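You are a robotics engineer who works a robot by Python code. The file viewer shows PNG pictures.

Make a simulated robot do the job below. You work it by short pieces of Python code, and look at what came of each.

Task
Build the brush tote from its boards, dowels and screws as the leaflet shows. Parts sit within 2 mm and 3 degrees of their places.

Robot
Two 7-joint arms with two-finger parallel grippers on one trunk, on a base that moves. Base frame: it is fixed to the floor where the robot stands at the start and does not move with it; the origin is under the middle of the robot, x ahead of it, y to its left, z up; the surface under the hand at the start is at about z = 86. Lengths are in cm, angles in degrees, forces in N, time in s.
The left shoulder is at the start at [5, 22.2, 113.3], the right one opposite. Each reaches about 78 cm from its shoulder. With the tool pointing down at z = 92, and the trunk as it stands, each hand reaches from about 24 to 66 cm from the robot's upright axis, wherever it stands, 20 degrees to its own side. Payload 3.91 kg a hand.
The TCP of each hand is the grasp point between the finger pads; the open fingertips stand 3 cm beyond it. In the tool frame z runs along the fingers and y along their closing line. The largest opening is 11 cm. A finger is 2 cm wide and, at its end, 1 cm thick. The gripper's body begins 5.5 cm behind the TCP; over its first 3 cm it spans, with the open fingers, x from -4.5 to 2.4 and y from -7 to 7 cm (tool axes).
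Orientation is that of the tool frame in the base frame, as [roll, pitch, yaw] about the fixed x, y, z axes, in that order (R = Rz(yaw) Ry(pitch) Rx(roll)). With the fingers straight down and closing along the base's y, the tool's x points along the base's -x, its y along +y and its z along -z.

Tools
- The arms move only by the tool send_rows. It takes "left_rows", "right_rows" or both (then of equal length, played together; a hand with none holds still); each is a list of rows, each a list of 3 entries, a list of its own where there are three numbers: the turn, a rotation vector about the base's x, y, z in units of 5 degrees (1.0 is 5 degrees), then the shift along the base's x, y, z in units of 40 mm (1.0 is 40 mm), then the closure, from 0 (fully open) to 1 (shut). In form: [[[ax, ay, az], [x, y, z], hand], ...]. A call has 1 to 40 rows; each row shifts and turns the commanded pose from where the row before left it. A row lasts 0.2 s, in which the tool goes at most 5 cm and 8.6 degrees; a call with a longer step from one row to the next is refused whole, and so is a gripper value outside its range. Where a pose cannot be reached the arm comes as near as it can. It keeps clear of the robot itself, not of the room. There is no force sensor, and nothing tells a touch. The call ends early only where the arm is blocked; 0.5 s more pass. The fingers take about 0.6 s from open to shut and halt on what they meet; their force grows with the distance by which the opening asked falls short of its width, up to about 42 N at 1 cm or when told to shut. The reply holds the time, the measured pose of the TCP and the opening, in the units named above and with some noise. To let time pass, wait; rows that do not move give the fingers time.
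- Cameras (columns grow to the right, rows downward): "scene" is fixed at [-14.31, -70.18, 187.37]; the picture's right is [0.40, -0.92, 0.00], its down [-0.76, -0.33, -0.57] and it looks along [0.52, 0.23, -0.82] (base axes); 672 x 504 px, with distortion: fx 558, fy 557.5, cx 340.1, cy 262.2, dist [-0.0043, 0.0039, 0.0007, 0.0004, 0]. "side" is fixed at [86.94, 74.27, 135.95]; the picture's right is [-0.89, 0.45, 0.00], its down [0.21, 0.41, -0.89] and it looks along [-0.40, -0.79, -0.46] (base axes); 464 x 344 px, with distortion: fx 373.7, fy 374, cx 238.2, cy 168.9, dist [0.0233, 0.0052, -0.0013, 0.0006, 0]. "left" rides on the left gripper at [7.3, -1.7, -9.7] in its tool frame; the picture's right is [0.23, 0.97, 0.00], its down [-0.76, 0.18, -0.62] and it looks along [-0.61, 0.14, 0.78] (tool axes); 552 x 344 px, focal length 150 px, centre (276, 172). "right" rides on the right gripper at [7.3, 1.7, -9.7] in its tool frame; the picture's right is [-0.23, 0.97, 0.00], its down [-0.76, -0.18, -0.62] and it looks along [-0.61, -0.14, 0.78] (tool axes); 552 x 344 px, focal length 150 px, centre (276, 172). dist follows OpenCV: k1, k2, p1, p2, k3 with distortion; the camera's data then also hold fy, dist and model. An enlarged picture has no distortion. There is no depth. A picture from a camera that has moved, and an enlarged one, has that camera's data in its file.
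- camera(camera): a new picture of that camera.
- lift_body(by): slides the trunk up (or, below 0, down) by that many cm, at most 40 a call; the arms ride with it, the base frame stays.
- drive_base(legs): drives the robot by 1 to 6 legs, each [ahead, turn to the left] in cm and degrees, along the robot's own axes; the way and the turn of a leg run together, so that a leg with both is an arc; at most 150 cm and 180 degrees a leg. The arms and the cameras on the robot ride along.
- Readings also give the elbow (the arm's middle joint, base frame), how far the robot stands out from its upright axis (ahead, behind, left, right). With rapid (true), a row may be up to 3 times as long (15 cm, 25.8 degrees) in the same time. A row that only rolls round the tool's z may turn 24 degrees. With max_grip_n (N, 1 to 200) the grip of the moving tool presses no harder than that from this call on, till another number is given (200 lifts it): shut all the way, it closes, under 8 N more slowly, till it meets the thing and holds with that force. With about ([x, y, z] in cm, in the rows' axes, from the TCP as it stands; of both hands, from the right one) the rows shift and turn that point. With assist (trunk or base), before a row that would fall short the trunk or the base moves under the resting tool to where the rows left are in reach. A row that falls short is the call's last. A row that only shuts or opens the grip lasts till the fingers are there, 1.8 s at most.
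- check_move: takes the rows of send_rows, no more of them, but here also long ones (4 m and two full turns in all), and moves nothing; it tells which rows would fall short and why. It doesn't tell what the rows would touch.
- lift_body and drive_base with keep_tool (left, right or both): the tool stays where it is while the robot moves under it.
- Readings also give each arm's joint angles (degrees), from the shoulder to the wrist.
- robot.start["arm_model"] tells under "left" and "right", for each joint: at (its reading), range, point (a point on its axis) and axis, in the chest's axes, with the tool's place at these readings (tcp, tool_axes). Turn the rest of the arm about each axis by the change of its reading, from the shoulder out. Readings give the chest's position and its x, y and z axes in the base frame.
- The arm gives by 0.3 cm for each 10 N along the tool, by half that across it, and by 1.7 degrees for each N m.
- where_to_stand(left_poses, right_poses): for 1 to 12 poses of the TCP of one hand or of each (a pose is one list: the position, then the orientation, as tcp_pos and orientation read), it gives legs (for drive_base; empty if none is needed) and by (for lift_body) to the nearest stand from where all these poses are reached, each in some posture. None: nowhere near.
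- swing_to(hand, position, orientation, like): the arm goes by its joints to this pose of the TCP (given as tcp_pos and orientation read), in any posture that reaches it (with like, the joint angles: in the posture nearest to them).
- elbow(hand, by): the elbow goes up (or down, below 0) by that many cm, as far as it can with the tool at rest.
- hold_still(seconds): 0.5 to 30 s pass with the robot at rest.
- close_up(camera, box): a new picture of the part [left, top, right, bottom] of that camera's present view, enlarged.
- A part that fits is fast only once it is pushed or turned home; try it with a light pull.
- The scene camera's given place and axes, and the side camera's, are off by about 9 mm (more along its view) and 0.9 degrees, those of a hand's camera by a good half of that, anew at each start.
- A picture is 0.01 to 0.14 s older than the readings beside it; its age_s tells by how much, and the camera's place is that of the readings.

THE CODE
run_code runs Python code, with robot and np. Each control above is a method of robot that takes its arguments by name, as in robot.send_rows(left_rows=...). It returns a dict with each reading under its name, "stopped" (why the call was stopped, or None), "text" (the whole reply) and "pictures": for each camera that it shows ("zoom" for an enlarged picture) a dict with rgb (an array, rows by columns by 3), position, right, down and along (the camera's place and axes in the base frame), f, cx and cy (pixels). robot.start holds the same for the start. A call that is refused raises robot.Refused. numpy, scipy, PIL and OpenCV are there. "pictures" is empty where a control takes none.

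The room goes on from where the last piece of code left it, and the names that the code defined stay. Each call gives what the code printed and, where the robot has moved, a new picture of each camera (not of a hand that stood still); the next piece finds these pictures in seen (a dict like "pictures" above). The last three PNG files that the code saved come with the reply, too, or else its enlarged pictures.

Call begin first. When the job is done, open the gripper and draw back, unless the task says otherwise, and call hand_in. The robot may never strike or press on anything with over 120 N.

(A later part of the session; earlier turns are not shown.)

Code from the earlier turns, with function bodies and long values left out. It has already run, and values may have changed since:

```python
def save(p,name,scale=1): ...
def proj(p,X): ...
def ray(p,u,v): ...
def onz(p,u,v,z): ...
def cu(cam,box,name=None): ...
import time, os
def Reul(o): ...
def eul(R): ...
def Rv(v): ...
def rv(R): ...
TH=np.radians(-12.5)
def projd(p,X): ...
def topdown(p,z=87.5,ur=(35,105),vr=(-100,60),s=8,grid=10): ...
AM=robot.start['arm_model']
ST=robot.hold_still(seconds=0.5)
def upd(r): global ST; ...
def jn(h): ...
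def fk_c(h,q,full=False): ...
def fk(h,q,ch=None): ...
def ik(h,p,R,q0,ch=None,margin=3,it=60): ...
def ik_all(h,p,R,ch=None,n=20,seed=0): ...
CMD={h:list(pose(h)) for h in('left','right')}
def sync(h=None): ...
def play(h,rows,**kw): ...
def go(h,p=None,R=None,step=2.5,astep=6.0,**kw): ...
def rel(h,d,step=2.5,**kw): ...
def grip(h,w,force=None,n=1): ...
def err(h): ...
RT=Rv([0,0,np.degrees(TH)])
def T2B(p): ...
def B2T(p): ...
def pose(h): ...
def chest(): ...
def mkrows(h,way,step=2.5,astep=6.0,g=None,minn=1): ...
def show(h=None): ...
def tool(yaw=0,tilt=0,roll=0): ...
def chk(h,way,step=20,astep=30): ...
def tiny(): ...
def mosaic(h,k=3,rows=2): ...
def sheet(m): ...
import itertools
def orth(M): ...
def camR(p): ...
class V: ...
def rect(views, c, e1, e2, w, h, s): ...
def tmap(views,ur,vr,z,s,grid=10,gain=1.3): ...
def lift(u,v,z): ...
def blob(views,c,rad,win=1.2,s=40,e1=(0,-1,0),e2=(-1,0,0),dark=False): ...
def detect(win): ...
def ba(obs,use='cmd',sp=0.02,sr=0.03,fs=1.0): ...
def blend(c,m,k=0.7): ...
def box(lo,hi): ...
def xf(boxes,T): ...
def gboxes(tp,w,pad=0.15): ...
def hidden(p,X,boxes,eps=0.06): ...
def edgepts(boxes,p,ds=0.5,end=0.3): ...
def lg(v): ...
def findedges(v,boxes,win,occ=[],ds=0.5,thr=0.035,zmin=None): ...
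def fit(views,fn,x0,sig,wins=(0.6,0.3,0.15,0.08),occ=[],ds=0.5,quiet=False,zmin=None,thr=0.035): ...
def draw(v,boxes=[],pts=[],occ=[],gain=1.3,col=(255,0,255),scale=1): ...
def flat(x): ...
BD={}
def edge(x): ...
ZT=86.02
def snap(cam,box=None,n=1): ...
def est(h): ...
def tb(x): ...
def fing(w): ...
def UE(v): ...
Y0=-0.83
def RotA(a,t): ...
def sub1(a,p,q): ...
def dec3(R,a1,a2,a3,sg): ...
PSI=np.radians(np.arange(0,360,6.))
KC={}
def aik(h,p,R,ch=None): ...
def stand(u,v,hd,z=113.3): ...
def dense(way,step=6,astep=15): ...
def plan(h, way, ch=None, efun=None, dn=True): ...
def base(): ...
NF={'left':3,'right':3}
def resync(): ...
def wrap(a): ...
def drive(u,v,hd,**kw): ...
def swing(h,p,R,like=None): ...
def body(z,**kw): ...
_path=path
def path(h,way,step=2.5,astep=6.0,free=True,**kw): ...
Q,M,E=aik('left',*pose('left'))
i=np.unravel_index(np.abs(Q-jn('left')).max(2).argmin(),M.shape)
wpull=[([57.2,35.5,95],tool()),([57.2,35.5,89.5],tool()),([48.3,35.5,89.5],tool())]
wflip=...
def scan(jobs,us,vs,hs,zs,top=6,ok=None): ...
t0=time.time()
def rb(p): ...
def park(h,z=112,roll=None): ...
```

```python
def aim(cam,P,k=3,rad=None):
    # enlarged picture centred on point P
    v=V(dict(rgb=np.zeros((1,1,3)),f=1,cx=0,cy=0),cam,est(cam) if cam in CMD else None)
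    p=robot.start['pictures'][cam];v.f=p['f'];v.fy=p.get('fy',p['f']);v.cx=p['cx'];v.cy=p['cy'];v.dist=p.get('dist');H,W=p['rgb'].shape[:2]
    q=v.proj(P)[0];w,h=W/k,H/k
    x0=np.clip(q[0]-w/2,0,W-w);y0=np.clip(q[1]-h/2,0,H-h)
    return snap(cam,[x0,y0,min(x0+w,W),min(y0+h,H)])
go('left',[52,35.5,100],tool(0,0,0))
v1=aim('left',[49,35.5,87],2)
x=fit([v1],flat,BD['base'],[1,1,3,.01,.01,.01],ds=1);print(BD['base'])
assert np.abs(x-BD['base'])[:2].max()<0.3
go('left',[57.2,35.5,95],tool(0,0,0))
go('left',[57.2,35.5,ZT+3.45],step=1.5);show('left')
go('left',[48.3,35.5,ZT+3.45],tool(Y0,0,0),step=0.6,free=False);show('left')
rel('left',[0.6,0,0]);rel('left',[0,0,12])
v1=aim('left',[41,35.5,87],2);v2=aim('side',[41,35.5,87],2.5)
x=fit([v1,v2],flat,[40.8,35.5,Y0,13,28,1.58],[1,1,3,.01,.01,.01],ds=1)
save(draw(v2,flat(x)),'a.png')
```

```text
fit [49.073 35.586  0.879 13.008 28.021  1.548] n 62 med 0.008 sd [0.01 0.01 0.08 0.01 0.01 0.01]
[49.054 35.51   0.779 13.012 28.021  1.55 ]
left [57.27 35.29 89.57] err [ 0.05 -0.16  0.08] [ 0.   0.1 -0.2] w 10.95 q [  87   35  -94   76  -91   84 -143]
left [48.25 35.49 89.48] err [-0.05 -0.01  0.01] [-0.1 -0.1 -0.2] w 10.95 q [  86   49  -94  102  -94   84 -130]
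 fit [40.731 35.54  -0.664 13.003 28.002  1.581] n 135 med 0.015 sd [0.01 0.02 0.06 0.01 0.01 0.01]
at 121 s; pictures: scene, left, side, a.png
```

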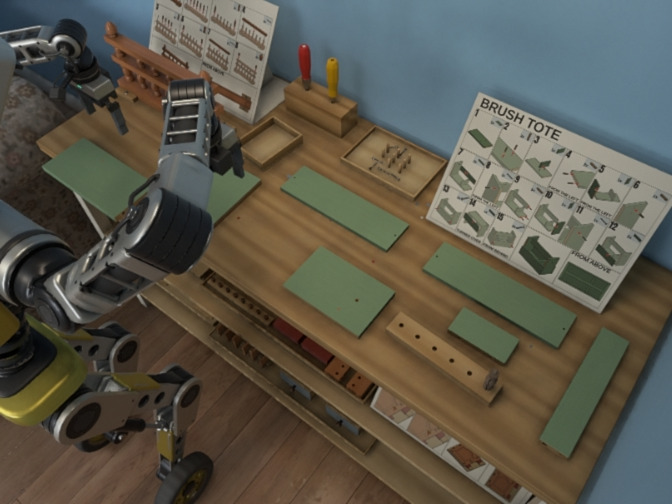

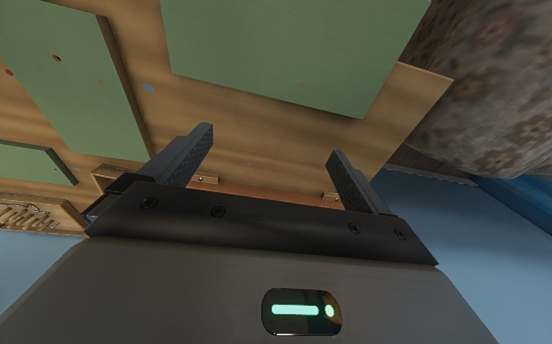

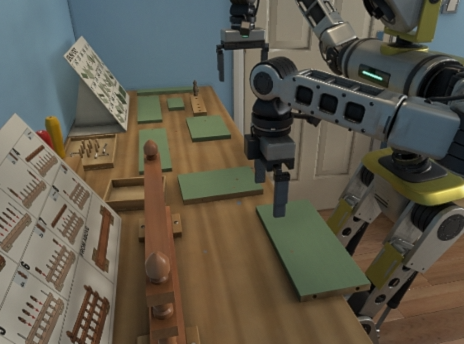

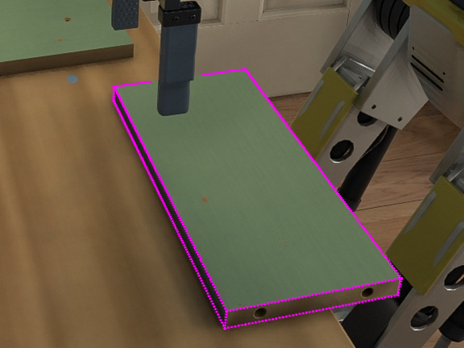

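```python
BD['base'][:3]=x[:3]
park('left')
grip('right',8.5)
w=[([55,8.2,102],tool(0,0,0)),([64.5,8.2,98],tool(0.7,0,0))]
print(chk('right',w+[([64.5,8.2,89.5],None),([55,8.2,89.5],None)]))
path('right',w);show('right')
v1=aim('right',[64,8.2,87],2.5)
save(draw(v1,flat(BD['endA']),[[65.6,3.5,86],[65.6,13,86],[65.6,3.5,90],[65.6,13,90]]),'a.png')
```

```text
right hand would fall short: row 2, 3, 4, 5, 6 (row 2: joint 1, 2 at its end (1 is at the shoulder); short by 0.7 cm and 2.0 degrees; another posture of the arm reaches the last pose; with assist the robot looks for a place from which the rows are in reach)
Traceback (most recent call last):
  File "code30", line 7, in <module>
    path('right',w);show('right')
    ~~~~^^^^^^^^^^^
  File "code26", line 81, in path
    r=_path(h,way,step,astep,**kw)
  File "code22", line 6, in path
    if 'every row' not in t: raise RuntimeError(t)
                             ^^^^^^^^^^^^^^^^^^^^^
RuntimeError: right hand would fall short: row 4, 5, 6, 7 (row 4: joint 1, 2 at its end (1 is at the shoulder); short by 3.9 cm and 14.0 degrees; another posture of the arm reaches the last pose; with assist the robot looks for a place from which the rows are in reach)
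at 125 s; pictures: scene, right, left, side
```

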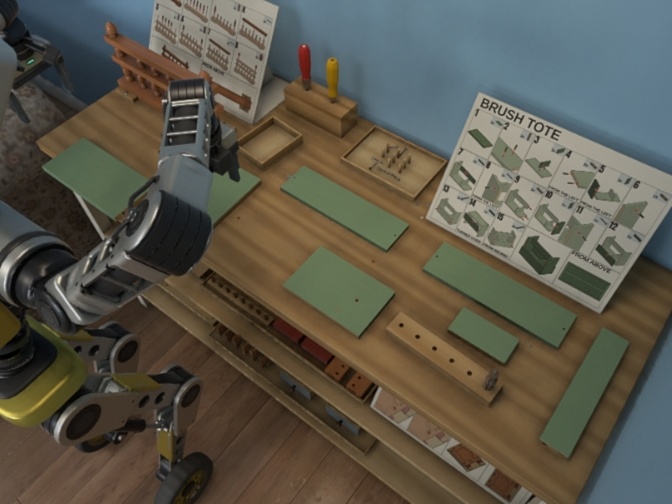

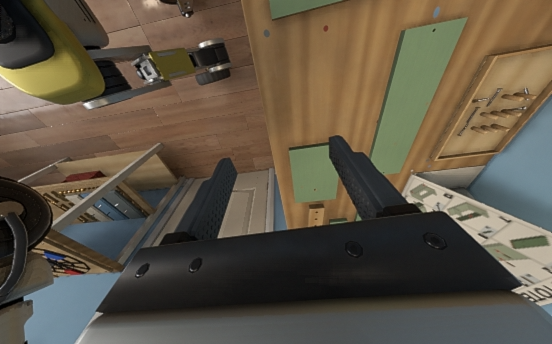

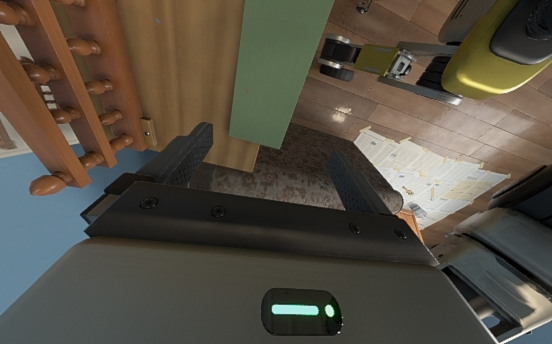

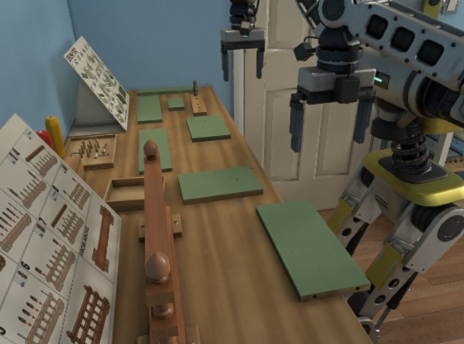

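```python
swing('right',CMD['right'][0],tool(base()[2],0,90),like=[116,58,-86,112,-66,108,-30]);show('right')
print(chk('right',w+[([64.5,8.2,89.5],None),([55,8.2,89.5],None)]))
path('right',w);show('right')
v1=aim('right',[64,8.2,87],2.5)
save(draw(v1,flat(BD['endA']),[[65.6,3.5,86],[65.6,13,86],[65.6,3.5,90],[65.6,13,90]]),'a.png')
```

```text
right [ 41.99 -10.22 111.97] err [-0.03 -0.23  0.  ] [ 0.1 -0.1 -0. ] w 8.49 q [113  58 -82 114 -67 110 -30]
every row is in reach
right [64.6   8.07 98.14] err [ 0.08 -0.1   0.11] [-0.   0.3  0.1] w 8.49 q [  94    3  -90   38  -87   93 -142]
at 135 s; pictures: scene, right, side, a.png
```

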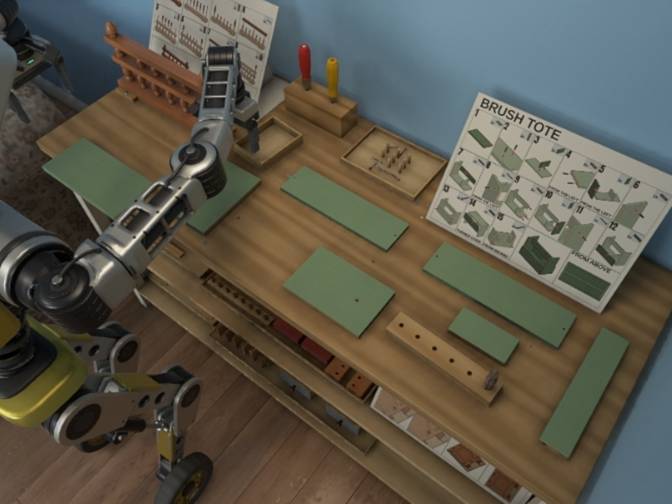

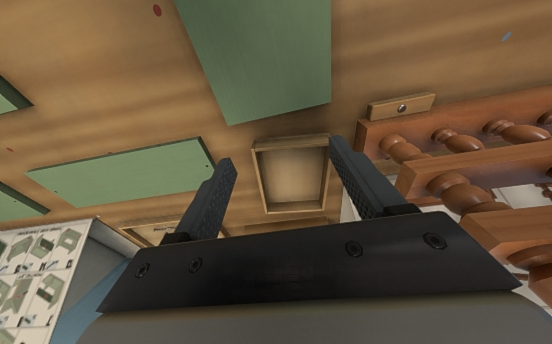

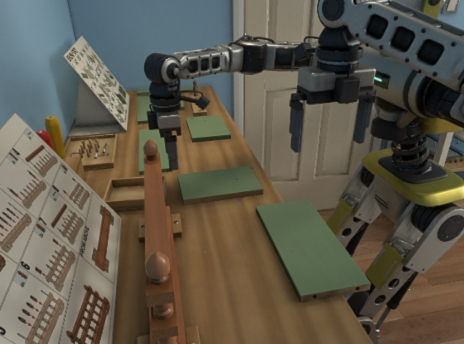

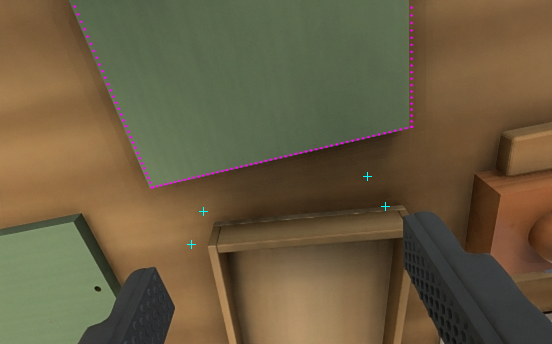

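```python
go('right',[64.5,8.2,ZT+3.45],step=1.2)
go('right',[54.75,8.2,ZT+3.45],tool(Y0,0,0),step=0.6,free=False)
rel('right',[0.6,0,0]);rel('right',[0,0,12])
v1=aim('right',[45,8,87],1.5);v2=aim('side',[43,8,87],3)
x=fit([v1,v2],flat,[43.7,8.2,Y0,20,13,1.58],[1,1,3,.01,.01,.01],ds=1);BD['endA']=x
park('right');park('left')
drive(-5,-5,40);show()
print(plan('left',wflip))
```

```text
fit [43.8    8.289 -0.819 20.002 13.002  1.581] n 106 med 0.015 sd [0.01 0.02 0.11 0.01 0.01 0.01]
base [-4.6 -4.7 40.7] [[0, 56.40240132690201], [-19.38279521362712, 0], [0, -19.602401326901997]]
left [  6.88  36.5  111.9 ] err [0. 0. 0.] [0. 0. 0.] w 10.95 q [116  58 -86 114 -66 108 -30]
right [ 38.38   0.27 112.03] err [0. 0. 0.] [0. 0. 0.] w 8.49 q [116  58 -86 114 -66 108 -31]
(30.9, array([  27.,   42.,  -58.,   98., -105.,  -12., -119.]), array([-19.,  37.,  93.]))
at 151 s; pictures: scene, right, left, side, 373_zoom.png, 374_zoom.png
```

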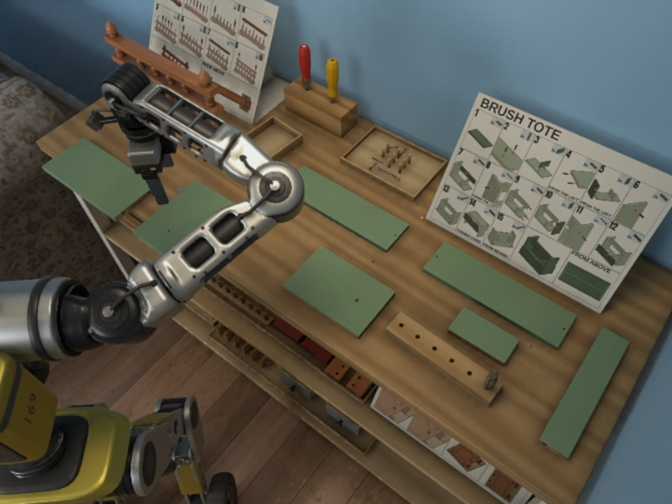

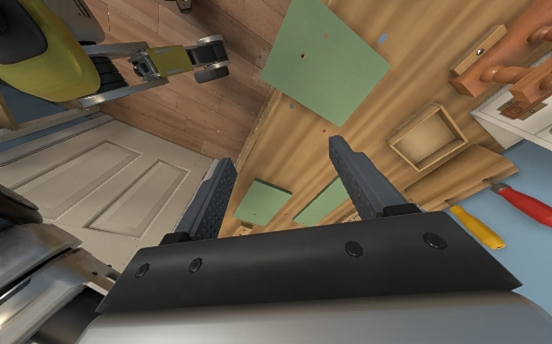

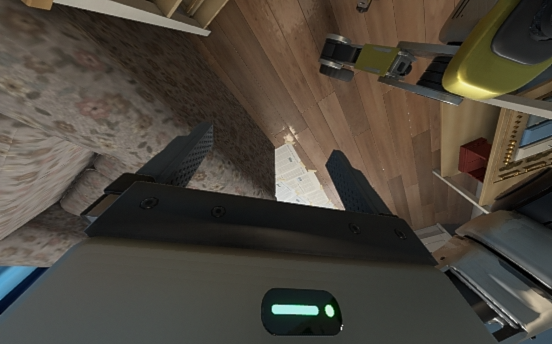

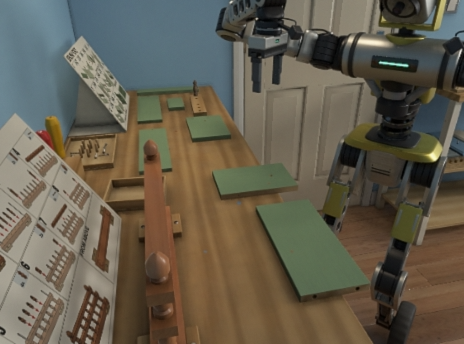

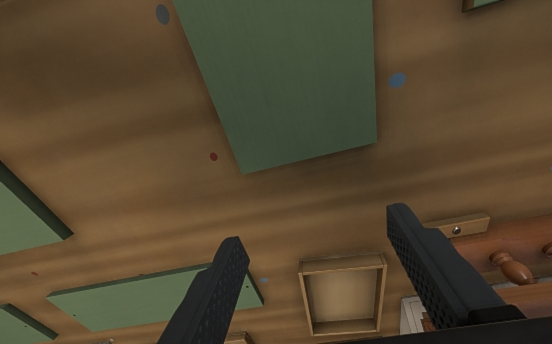

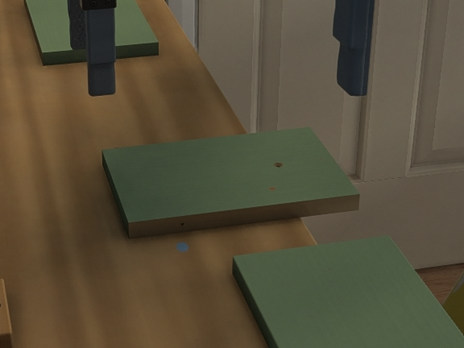

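```python
_cu=cu
def cu(cam,box,name=None):
    z=_cu(cam,box,name)
    if not name and not os.path.exists('t.png'): tiny()
    return z
grip('left',5.5)
Rg=tool(Y0,90,-90)
m=plan('left',[([22,35.5,102],Rg)]+wflip);print(m)
swing('left',[22,35.5,102],Rg,like=m[1]);show('left');print(ST['left_elbow'])
print(chk('left',wflip))
go('left',[27,35.5,ZT+0.8-1.5],Rg);show('left')
v1=aim('left',[37,35.5,86],1.5)
save(draw(v1,flat(BD['base'])),'a.png',1.5)
```

```text
(17.4, array([  60.,   68.,  -82.,  127.,  -47.,  -20., -152.]), array([-24.,  43., 107.]))
left [ 22.11  35.52 102.02] err [0.11 0.02 0.02] [-0.2 -0.1  0. ] w 5.48 q [  63   68  -85  127  -49  -21 -150]
[-14.35, 47.1, 107.9]
every row is in reach
left [27.06 35.56 85.36] err [0.04 0.05 0.03] [-0.2 -0.1  0. ] w 5.48 q [  42   47  -81   96  -97  -26 -117]
at 158 s; pictures: scene, left, side, t.png, a.png
```

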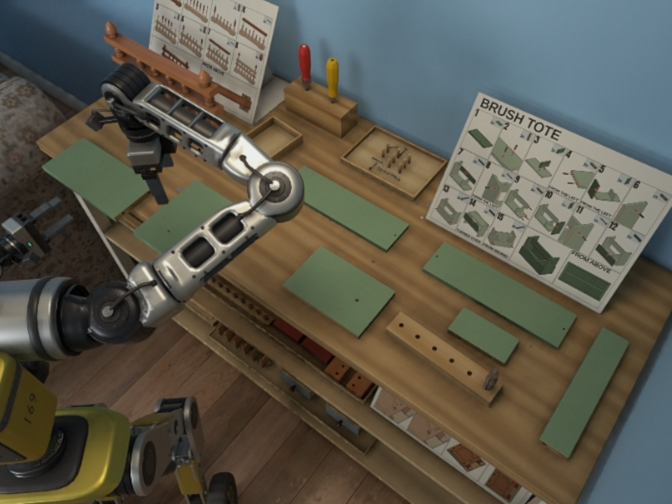

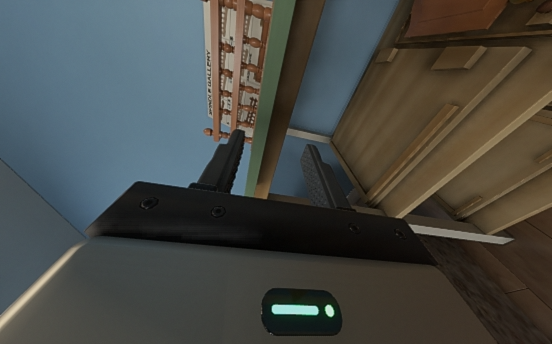

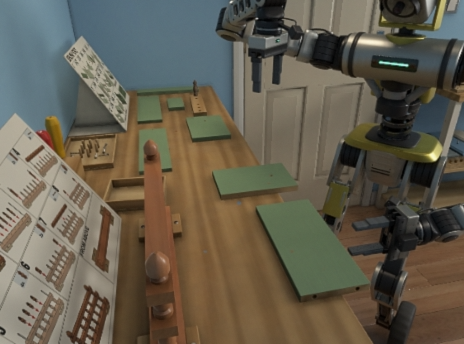

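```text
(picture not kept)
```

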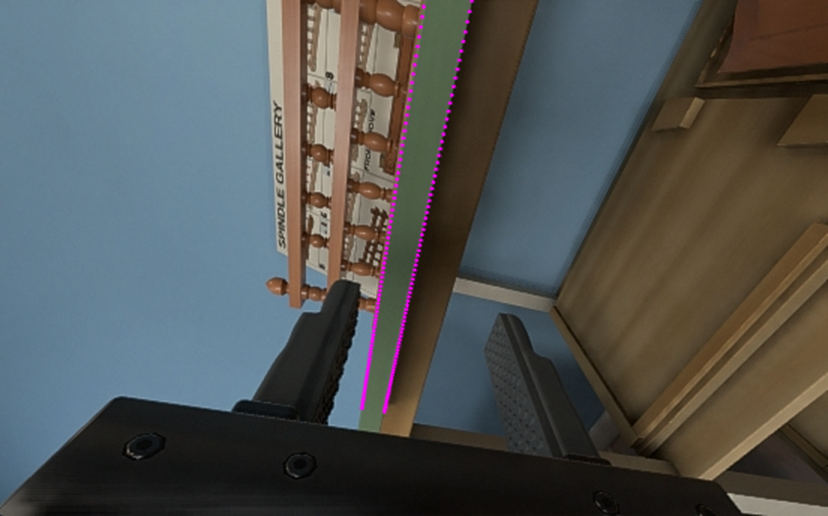

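```python
def cu(cam,box,name=None):
    z=_cu(cam,box,name)
    if not name: tiny()
    return z
go('left',[27,35.5,ZT+0.8],Rg);go('left',[35.9,35.5,ZT+0.8],step=1.2);show('left')
print(grip('left',0));show('left')
rel('left',[0,0,4],step=1,free=False);show('left')
def inv(T): return -T[1].T@T[0],T[1].T
def mul(A,B): return A[0]+A[1]@B[0],A[1]@B[1]
def pert(T,x): return T[0]+np.array(x[:3]),Rv(x[3:6])@T[1]
def fit6(views,boxes,T,sp=0.5,sr=2,**kw):
    sig=np.r_[np.ones(3)*sp,np.ones(3)*sr]
    x=fit(views,lambda x:xf(boxes,pert(T,x)),np.zeros(6),sig,**kw);return pert(T,x)
def cbox(a,b,c): return [box([-a/2,-b/2,-c/2],[a/2,b/2,c/2])]
Tb=(np.array([40.73,35.54,ZT+4.8]),Rv([0,0,-0.66]))
vs=[aim('side',Tb[0],2.5),aim('scene',Tb[0],4)]
Tb=fit6(vs,cbox(13,28,1.6),Tb,ds=1)
save(draw(vs[0],xf(cbox(13,28,1.6),Tb)),'a.png')
```

```text
left [36.03 35.48 86.92] err [ 0.11 -0.02  0.08] [-0.1  0.  -0.1] w 5.48 q [  49   33  -80   82  -93  -20 -118]
1.6
left [36.04 35.57 86.83] err [ 0.12  0.08 -0.01] [0.2 0.1 0.1] w 1.6 q [  49   33  -80   82  -93  -20 -119]
left [35.96 35.57 90.77] err [ 0.04  0.07 -0.07] [-0.   0.3 -0.1] w 1.6 q [  50   36  -76   89  -76  -16 -135]
 fit [-0.146  0.011 -0.093 -0.073  0.333 -0.049] n 174 med 0.009 sd [0.01 0.02 0.01 0.05 0.13 0.05]
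at 162 s; pictures: scene, left, side, t.png, a.png
```

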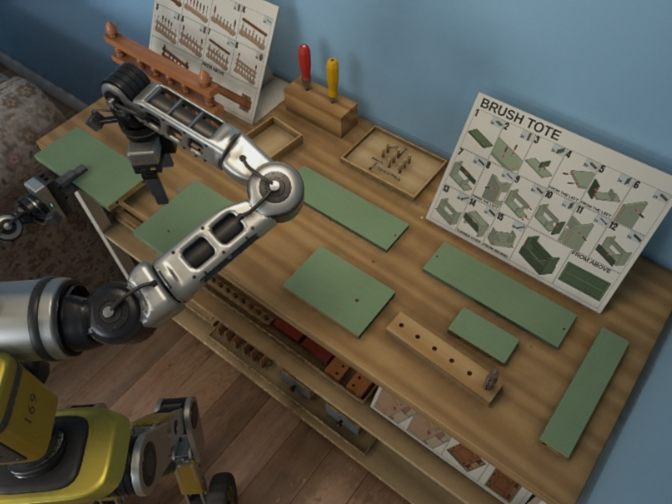

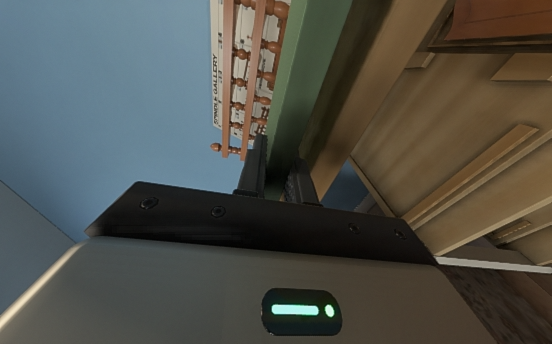

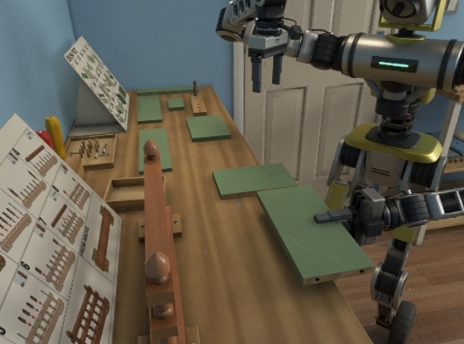

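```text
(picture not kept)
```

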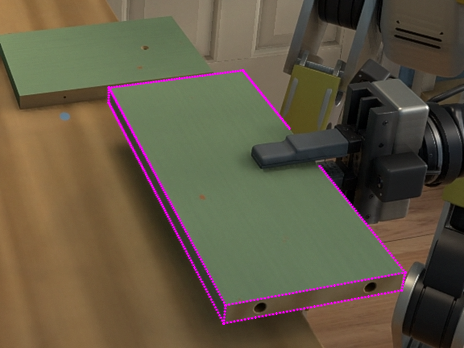

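```python
go('left',[35,35.5,104],step=2)
go('left',None,tool(Y0,90,-180),astep=5);go('left',None,tool(Y0,90,-270),astep=5)
go('left',[35.9,35.5,92],step=2);show('left')
Tb=(np.array([40.6,35.45,91.9]),Rv([0,0,-1.0]))
vs=[aim('side',Tb[0],3),aim('scene',Tb[0],4.5)]
Tb=fit6(vs,cbox(13,28,1.6),Tb,ds=1)
save(draw(vs[0],xf(cbox(13,28,1.6),Tb)),'a.png');save(draw(vs[1]),'b.png')
```

```text
left [35.9  35.66 92.02] err [0.   0.16 0.02] [0.  0.1 0.3] w 1.6 q [ 33  29 -50  91  20  -4 -68]
 fit [-0.014 -0.077  0.182 -0.06   0.164  0.191] n 135 med 0.015 sd [0.01 0.02 0.02 0.08 0.15 0.06]
at 175 s; pictures: scene, left, side, t.png, a.png, b.png
```

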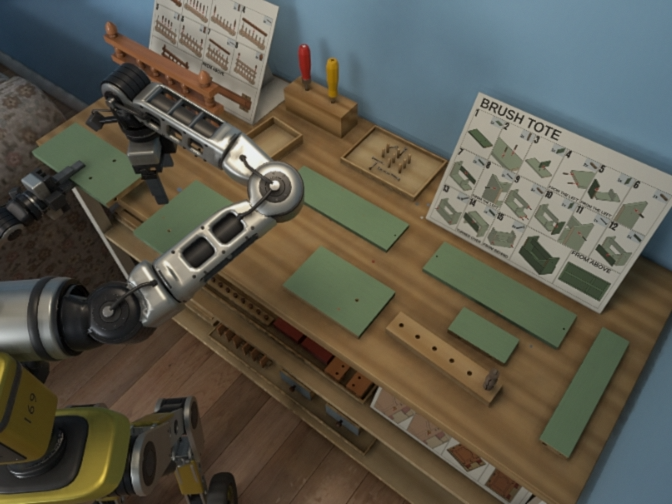

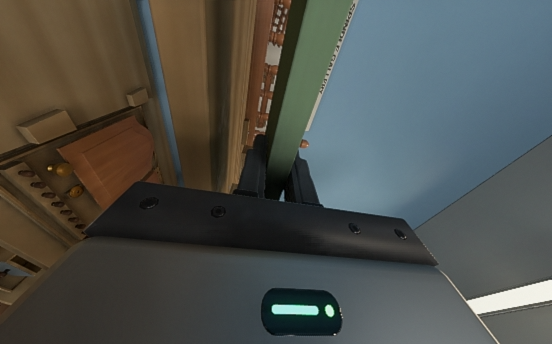

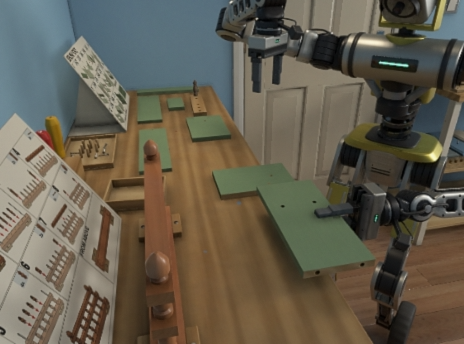

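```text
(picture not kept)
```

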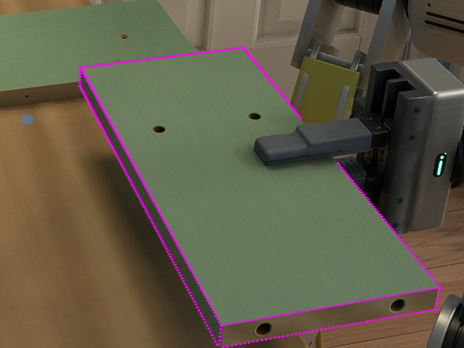

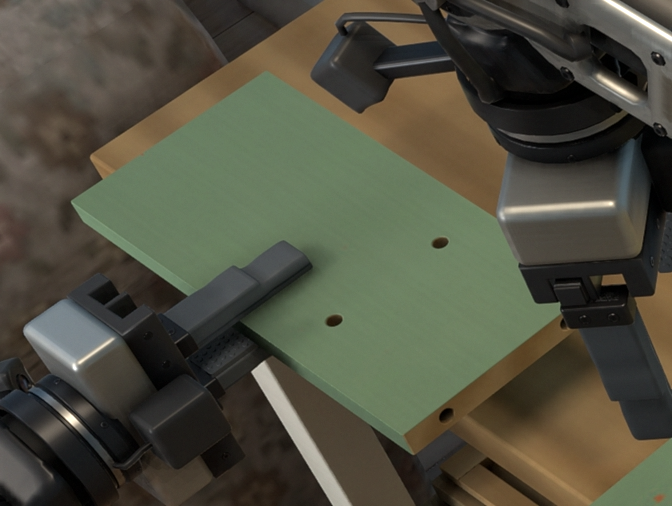

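```python
go('left',[35.85,33.5,88],step=1.5);go('left',[35.85,33.5,ZT+0.8],step=0.5,free=False);show('left')
grip('left',5);rel('left',[-6.5,0,0],step=1.5)
grip('left',0.2)
go('left',[30,33.4,ZT+1.35]);go('left',[UE(33.4)+0.8-3,33.4,ZT+1.35],step=0.6,free=False);show('left')
rel('left',[-8,0,2]);rel('left',[0,0,10])
vs=[aim('side',[46.5,33.4,87],2.5),aim('scene',[46.5,33.4,87],4.5)]
BD['base']=fit(vs,flat,[46.6,33.4,Y0,13,28,1.6],[1,1,3,.01,.01,.01],ds=1)
save(draw(vs[1],flat(BD['base'])),'a.png')
c=np.array([33.8,1.95,ZT+0.8]);d=np.array([1,1,0])/2**.5
pg=c+d*(3.6*2**.5-3)
def wfl(pg,pp,r0,r1,yaw=45+Y0):
    d=Rv([0,0,yaw])@np.array([1.,0,0]);up=np.array([0,0,16.])
    return [(pg-8*d+up/2,tool(yaw,90,r0)),(pg-8*d,tool(yaw,90,r0)),(pg,tool(yaw,90,r0)),(pg+up,tool(yaw,90,r0)),(pp+up,tool(yaw,90,(r0+r1)/2)),(pp+up,tool(yaw,90,r1)),(pp,tool(yaw,90,r1)),(pp-8*d,tool(yaw,90,r1))]
pp=np.array([pg[0],-12,pg[2]])
for r0,r1 in((90,270),(270,90),(-90,90),(90,-90)): print(r0,r1,plan('right',wfl(pg,pp,r0,r1)),plan('left',wfl(pg,pp,r0,r1)))
o=scan([('right',wfl(pg,pp,90,270))],[-15,-5],[-25,-15,-5],[-20,0,20,40],[113])
```

```text
left [35.74 33.61 86.78] err [-0.11  0.11 -0.04] [0.  0.1 0.3] w 1.6 q [ 27  24 -49  86  16   2 -70]
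left [37.09 33.32 87.32] err [ 0.02 -0.08 -0.05] [0.  0.1 0.3] w 0.0 q [ 29  23 -49  84  15   1 -69]
 fit [46.555 33.415 -0.523 12.998 28.     1.597] n 170 med 0.021 sd [0.01 0.01 0.06 0.01 0.01 0.01]
90 270 (-99, None, None) (-99, None, None)
270 90 (-99, None, None) (-99, None, None)
-90 90 (-99, None, None) (-99, None, None)
90 -90 (-99, None, None) (-99, None, None)
23.5 (-15, -5, 0, 113) [(23.5, [81, 31, -119, 118, -44, -54, -149])]
22.6 (-15, -15, 0, 113) [(22.6, [86, 8, -122, 106, -32, -63, -146])]
22.2 (-15, -25, 20, 113) [(22.2, [86, 11, -122, 105, -22, -77, -149])]
20.7 (-5, -5, -20, 113) [(20.7, [82, 10, -124, 121, -44, -59, -150])]
18.3 (-15, -5, -20, 113) [(18.3, [81, 9, -117, 101, -48, -41, -139])]
12.8 (-15, -15, 20, 113) [(12.8, [86, 30, -126, 122, -33, -78, -150])]
at 186 s; pictures: scene, left, side, t.png, a.png
```

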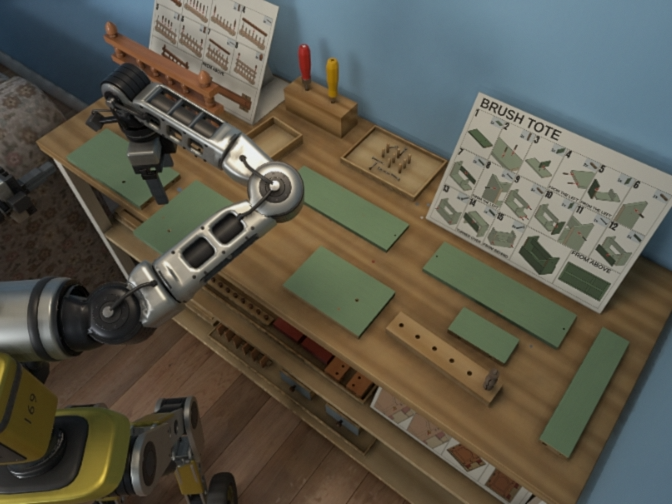

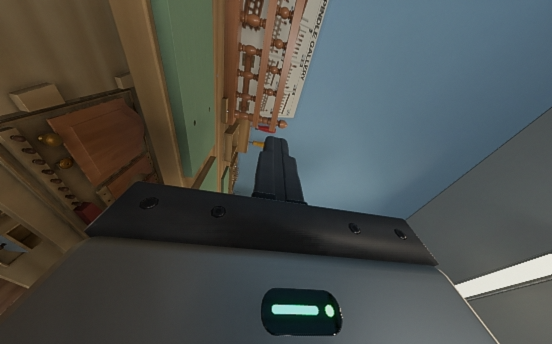

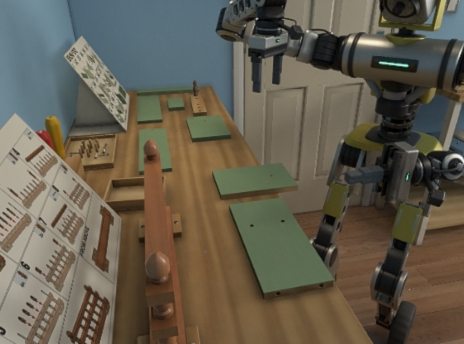

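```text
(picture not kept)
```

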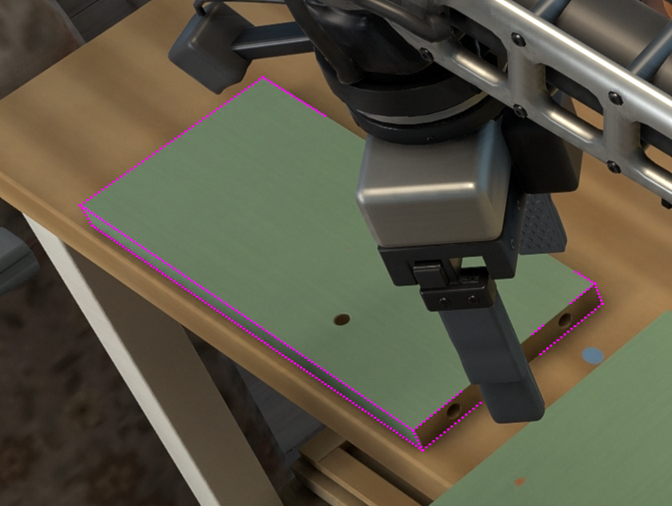

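```python
swing('left',rb([26,42,112]),tool(base()[2],0,-90),like=[116,80,-90,112,-66,108,-50]);show('left')
drive(-8,-5,-12)
pp=np.array([pg[0]-0.2,-11.5,pg[2]])
W=wfl(pg,pp,90,270);m=plan('right',W);print(m)
grip('right',5.5)
swing('right',W[0][0]+[0,0,6],W[0][1],like=m[1]);show();print(chk('right',W))
```

```text
left [-12.3   44.12 111.93] err [-0.05  0.05 -0.07] [ 0.1  0.1 -0.1] w 0.0 q [ 33 123 -17 117 -56  94 -76]
base [ -8.3  -5.1 -12.1] [[0, -36.06516788697428], [-3.434878587510268, 0], [0, -16.63483211302571]]
(20.5, array([  81.,   17., -123.,  120.,  -44.,  -59., -150.]), array([ 19., -41., 108.]))
left [ 26.42  30.45 111.97] err [ 0.02 -0.05  0.01] [0. 0. 0.] w 0.0 q [ 33 123 -17 117 -56  94 -76]
right [ 29.51  -2.02 100.89] err [-0.03  0.12  0.07] [-0.1  0.  -0.2] w 5.5 q [  92   18 -121  127  -33  -60 -151]
every row is in reach
at 198 s; pictures: scene, right, left, side
```

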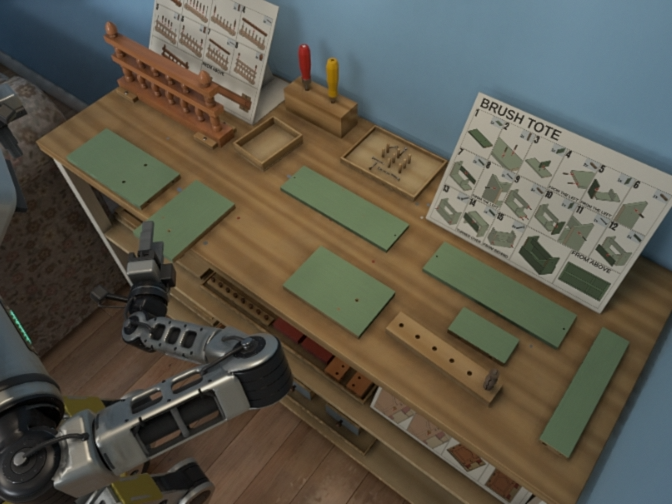

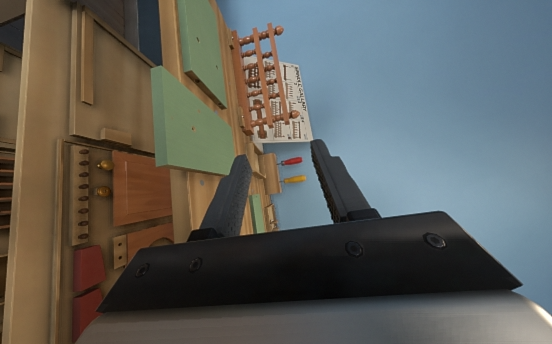

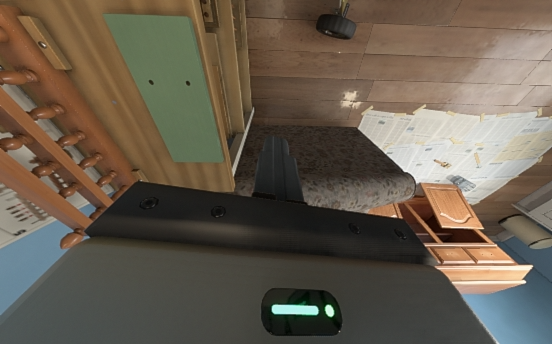

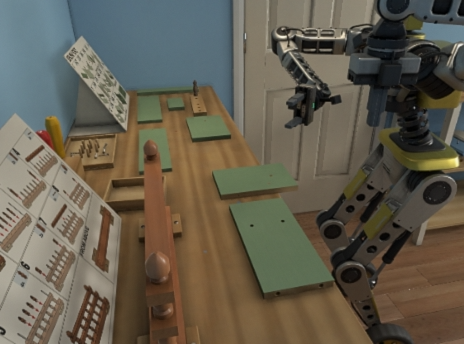

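```python
h='right'
path(h,W[:2]);go(h,*W[2],step=1.2);print(grip(h,0));show(h)
Te=(np.array([43.8,8.289,ZT+0.8]),Rv([0,0,-0.82]));Gh=mul(inv(est(h)),Te)
rel(h,[0,0,3],step=1,free=False);go(h,pp+[0,0,18.5],step=2)
go(h,None,W[4][1],astep=4);go(h,None,W[5][1],astep=4);go(h,pp+[0,0,3],step=2);show(h)
T=mul(est(h),Gh);vs=[aim('side',T[0],3.5),aim('scene',T[0],5)]
Te=fit6(vs,cbox(20,13,1.6),T,ds=1);print(Te)
save(draw(vs[1],xf(cbox(20,13,1.6),Te)),'a.png')
```

```text
1.58
right [35.3   3.46 86.82] err [0.01 0.02 0.  ] [-0.1  0.1 -0.1] w 1.58 q [  71    3 -124   91  -52  -54 -138]
right [ 35.12 -11.52  89.69] err [ 0.04 -0.02 -0.13] [-0.4 -0.1 -0.5] w 1.59 q [ 25  33 -60 108 -19  -4 -33]
 fit [ 0.13   0.03   0.056  0.081 -0.072 -0.2  ] n 159 med 0.017 sd [0.01 0.02 0.01 0.1  0.16 0.08]
(array([40.38 , -3.163, 89.74 ]), array([[ 0.026,  1.   ,  0.001],
       [ 1.   , -0.026, -0.004],
       [-0.004,  0.001, -1.   ]]))
at 218 s; pictures: scene, right, side, t.png, a.png
```

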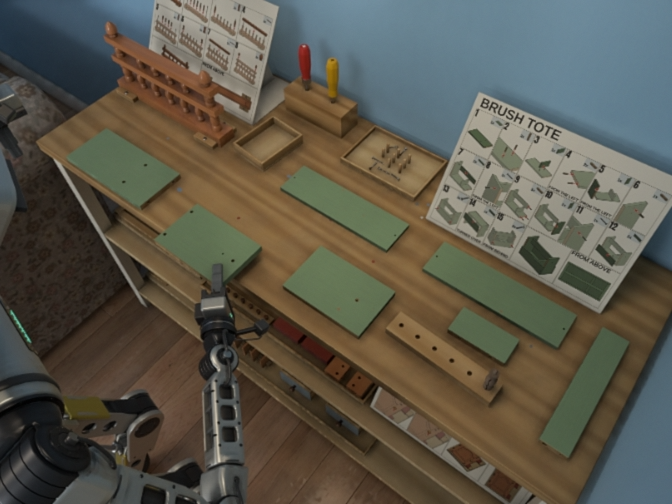

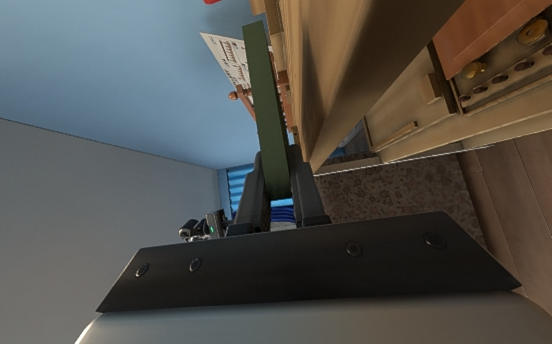

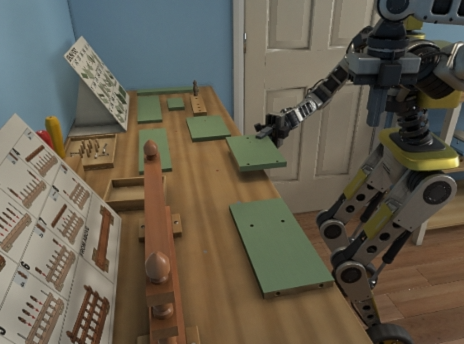

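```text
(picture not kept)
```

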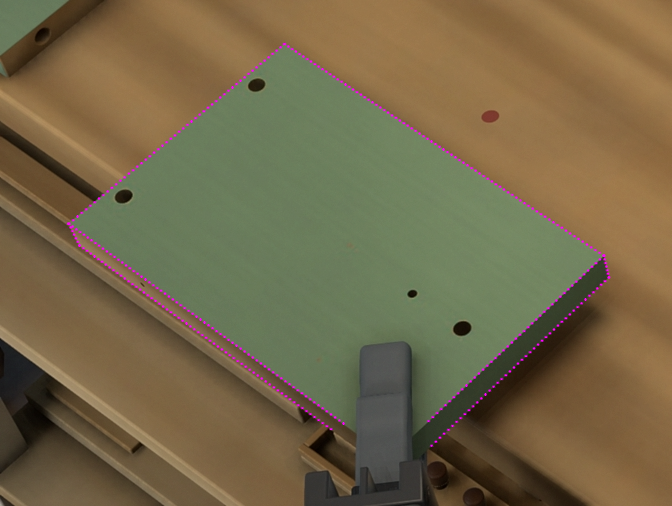

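```python
go(h,pp+[0,0,0.05],step=0.5,free=False);grip(h,5);go(h,*W[7],step=1.5);rel(h,[0,0,14])
wp=[([31.5,-3.2,100],tool(Y0)),([32.2,-3.2,ZT+3.45],tool(Y0)),([41,-3.2,ZT+3.45],tool(Y0))]
m=plan(h,wp);print(m)
grip(h,11)
swing(h,[30,-3.2,104],tool(Y0),like=[105,20,-95,80,-75,95,-130]);show(h)
path(h,wp[:2],step=2);go(h,*wp[2],step=0.6,free=False);rel(h,[-0.6,0,0]);go(h,[46,-3,102])
vs=[aim('side',[48,-3,87],3.5),aim(h,[48,-3,87],2)]
BD['endA']=fit(vs,flat,[48.5,-3.2,Y0,13,20,1.6],[1,1,3,.01,.01,.01],ds=1)
save(draw(vs[1],flat(BD['endA'])),'a.png')
```

```text
(8.5, array([  99.,   -3.,  -90.,   82.,  -81.,   91., -105.]), array([ 22., -30., 118.]))
right [ 30.01  -3.27 103.97] err [ 0.01 -0.07 -0.03] [-0.1 -0.1 -0.1] w 10.99 q [ 112   -3  -97   84  -67   85 -106]
Traceback (most recent call last):
  File "code39", line 7, in <module>
    path(h,wp[:2],step=2);go(h,*wp[2],step=0.6,free=False);rel(h,[-0.6,0,0]);go(h,[46,-3,102])
                                                                             ~~^^^^^^^^^^^^^^^
  File "code8", line 68, in go
    def go(h,p=None,R=None,step=2.5,astep=6.0,**kw): return path(h,[(p,R)],step,astep,**kw)
                                                            ~~~~^^^^^^^^^^^^^^^^^^^^^^^^^^^
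  File "code26", line 81, in path
    r=_path(h,way,step,astep,**kw)
  File "code22", line 6, in path
    if 'every row' not in t: raise RuntimeError(t)
                             ^^^^^^^^^^^^^^^^^^^^^
RuntimeError: right hand would fall short: row 2 (row 2: joint 2 at its end (1 is at the shoulder); short by 3.9 cm and 0.0 degrees; no clear posture reaches the last pose from here; it does with the base 10.0 cm ahead and 0.0 to the left; it does with the tool turned by [16.0, -26.0, 0.0] degrees about the base axes; with assist the robot looks for a place from which the rows are in reach)
at 234 s; pictures: scene, right, side
```

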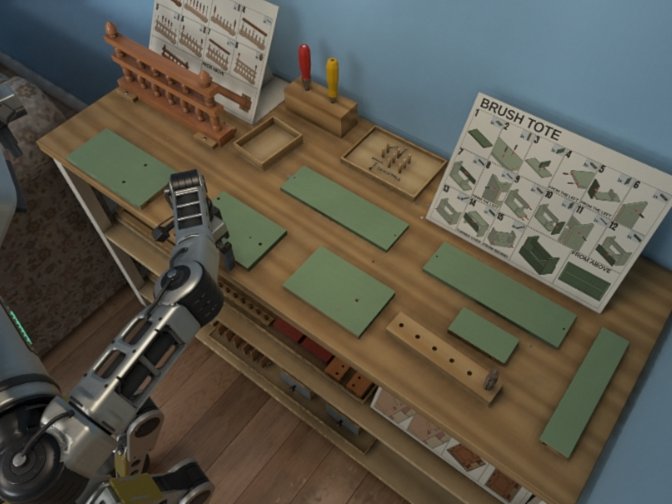

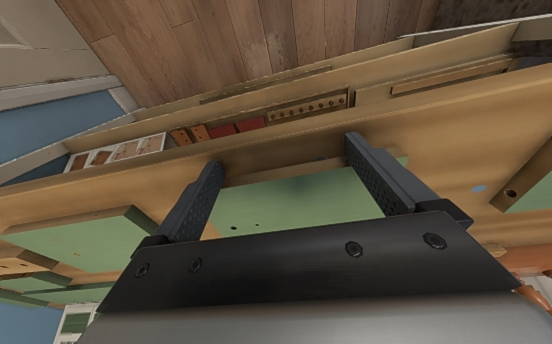

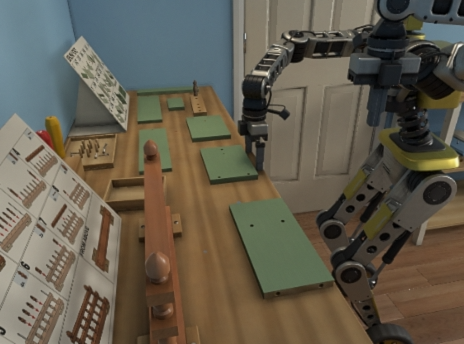

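```python
go(h,[36,-5,102]);park(h)
vs=[aim('side',[48,-3,87],3.5),aim('scene',[48,-3,87],5)]
BD['endA']=fit(vs,flat,[48.5,-3.2,Y0,13,20,1.6],[1,1,3,.01,.01,.01],ds=1)
drive(7,0,50);show();print(ST['stands out'])
wt=[([80,-18,104],tool(-8,35,180)),([88,-19,92],tool(-5,30,180))]
print(plan(h,wt))
go(h,[60,-10,110],tool(0,20,150));go(h,[80,-19,101],tool(-5,35,180));show(h)
TV=[aim(h,[88,-19.5,88],3)]
go(h,[80,-12,99],tool(-20,45,180));TV.append(aim(h,[88,-19.5,88],3))
TV.append(aim('scene',[88,-19.5,88],6));TV.append(aim('side',[88,-19.5,88],6))
save(np.hstack([draw(v) for v in TV[:2]]),'a.png');save(tmap(TV[0],(80,96),(-29,-11),ZT+0.6,50,1),'b.png')
```

```text
fit [48.44  -3.173 -0.891 13.008 20.002  1.6  ] n 153 med 0.017 sd [0.01 0.02 0.08 0.01 0.01 0.01]
base [ 7.6  0.  50.1] [[0, 30.773284394107577], [16.1145166381037, 0], [0, 31.42671560589241]]
left [ -8.28  47.15 111.86] err [0. 0. 0.] [0. 0. 0.] w 0.0 q [ 33 123 -17 118 -57  94 -76]
right [ 48.74  12.   112.01] err [0. 0. 0.] [0. 0. 0.] w 10.99 q [ 138   57 -113  114  -60   97  -36]
[42.7, 29.3, 54.3, 53.0]
(40.8, array([  71.,  106.,  -66.,   95., -111.,   73.,   51.]), array([ 46., -34., 117.]))
right [ 80.04 -18.9  100.82] err [ 0.03  0.07 -0.13] [0.1 0.1 0. ] w 10.99 q [  98  108  -91   95 -116   71   46]
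at 252 s; pictures: scene, right, left, side, t.png, a.png, b.png
```

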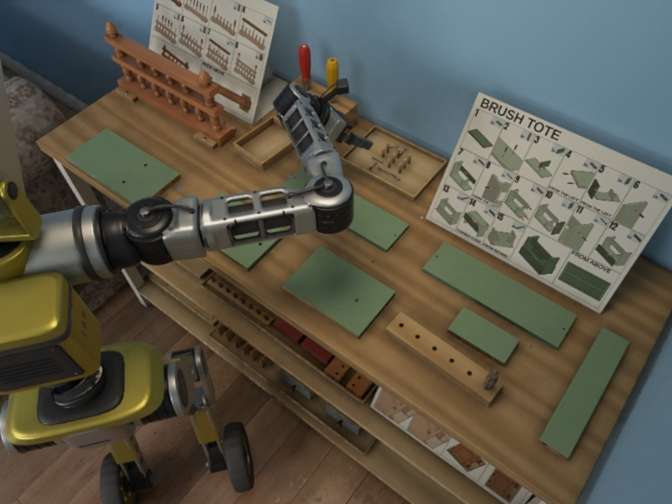

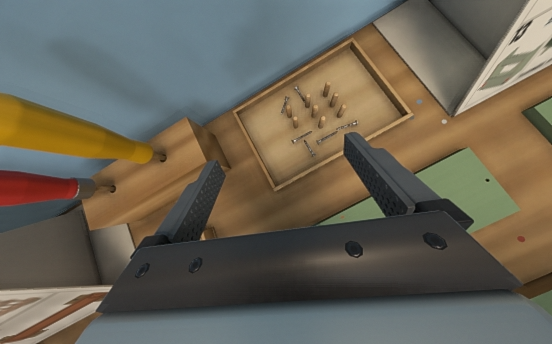

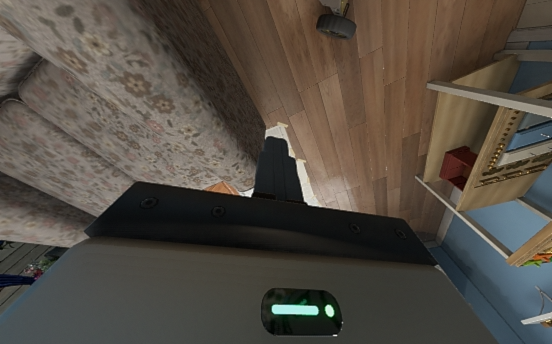

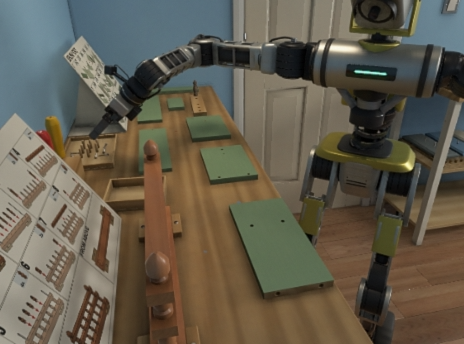

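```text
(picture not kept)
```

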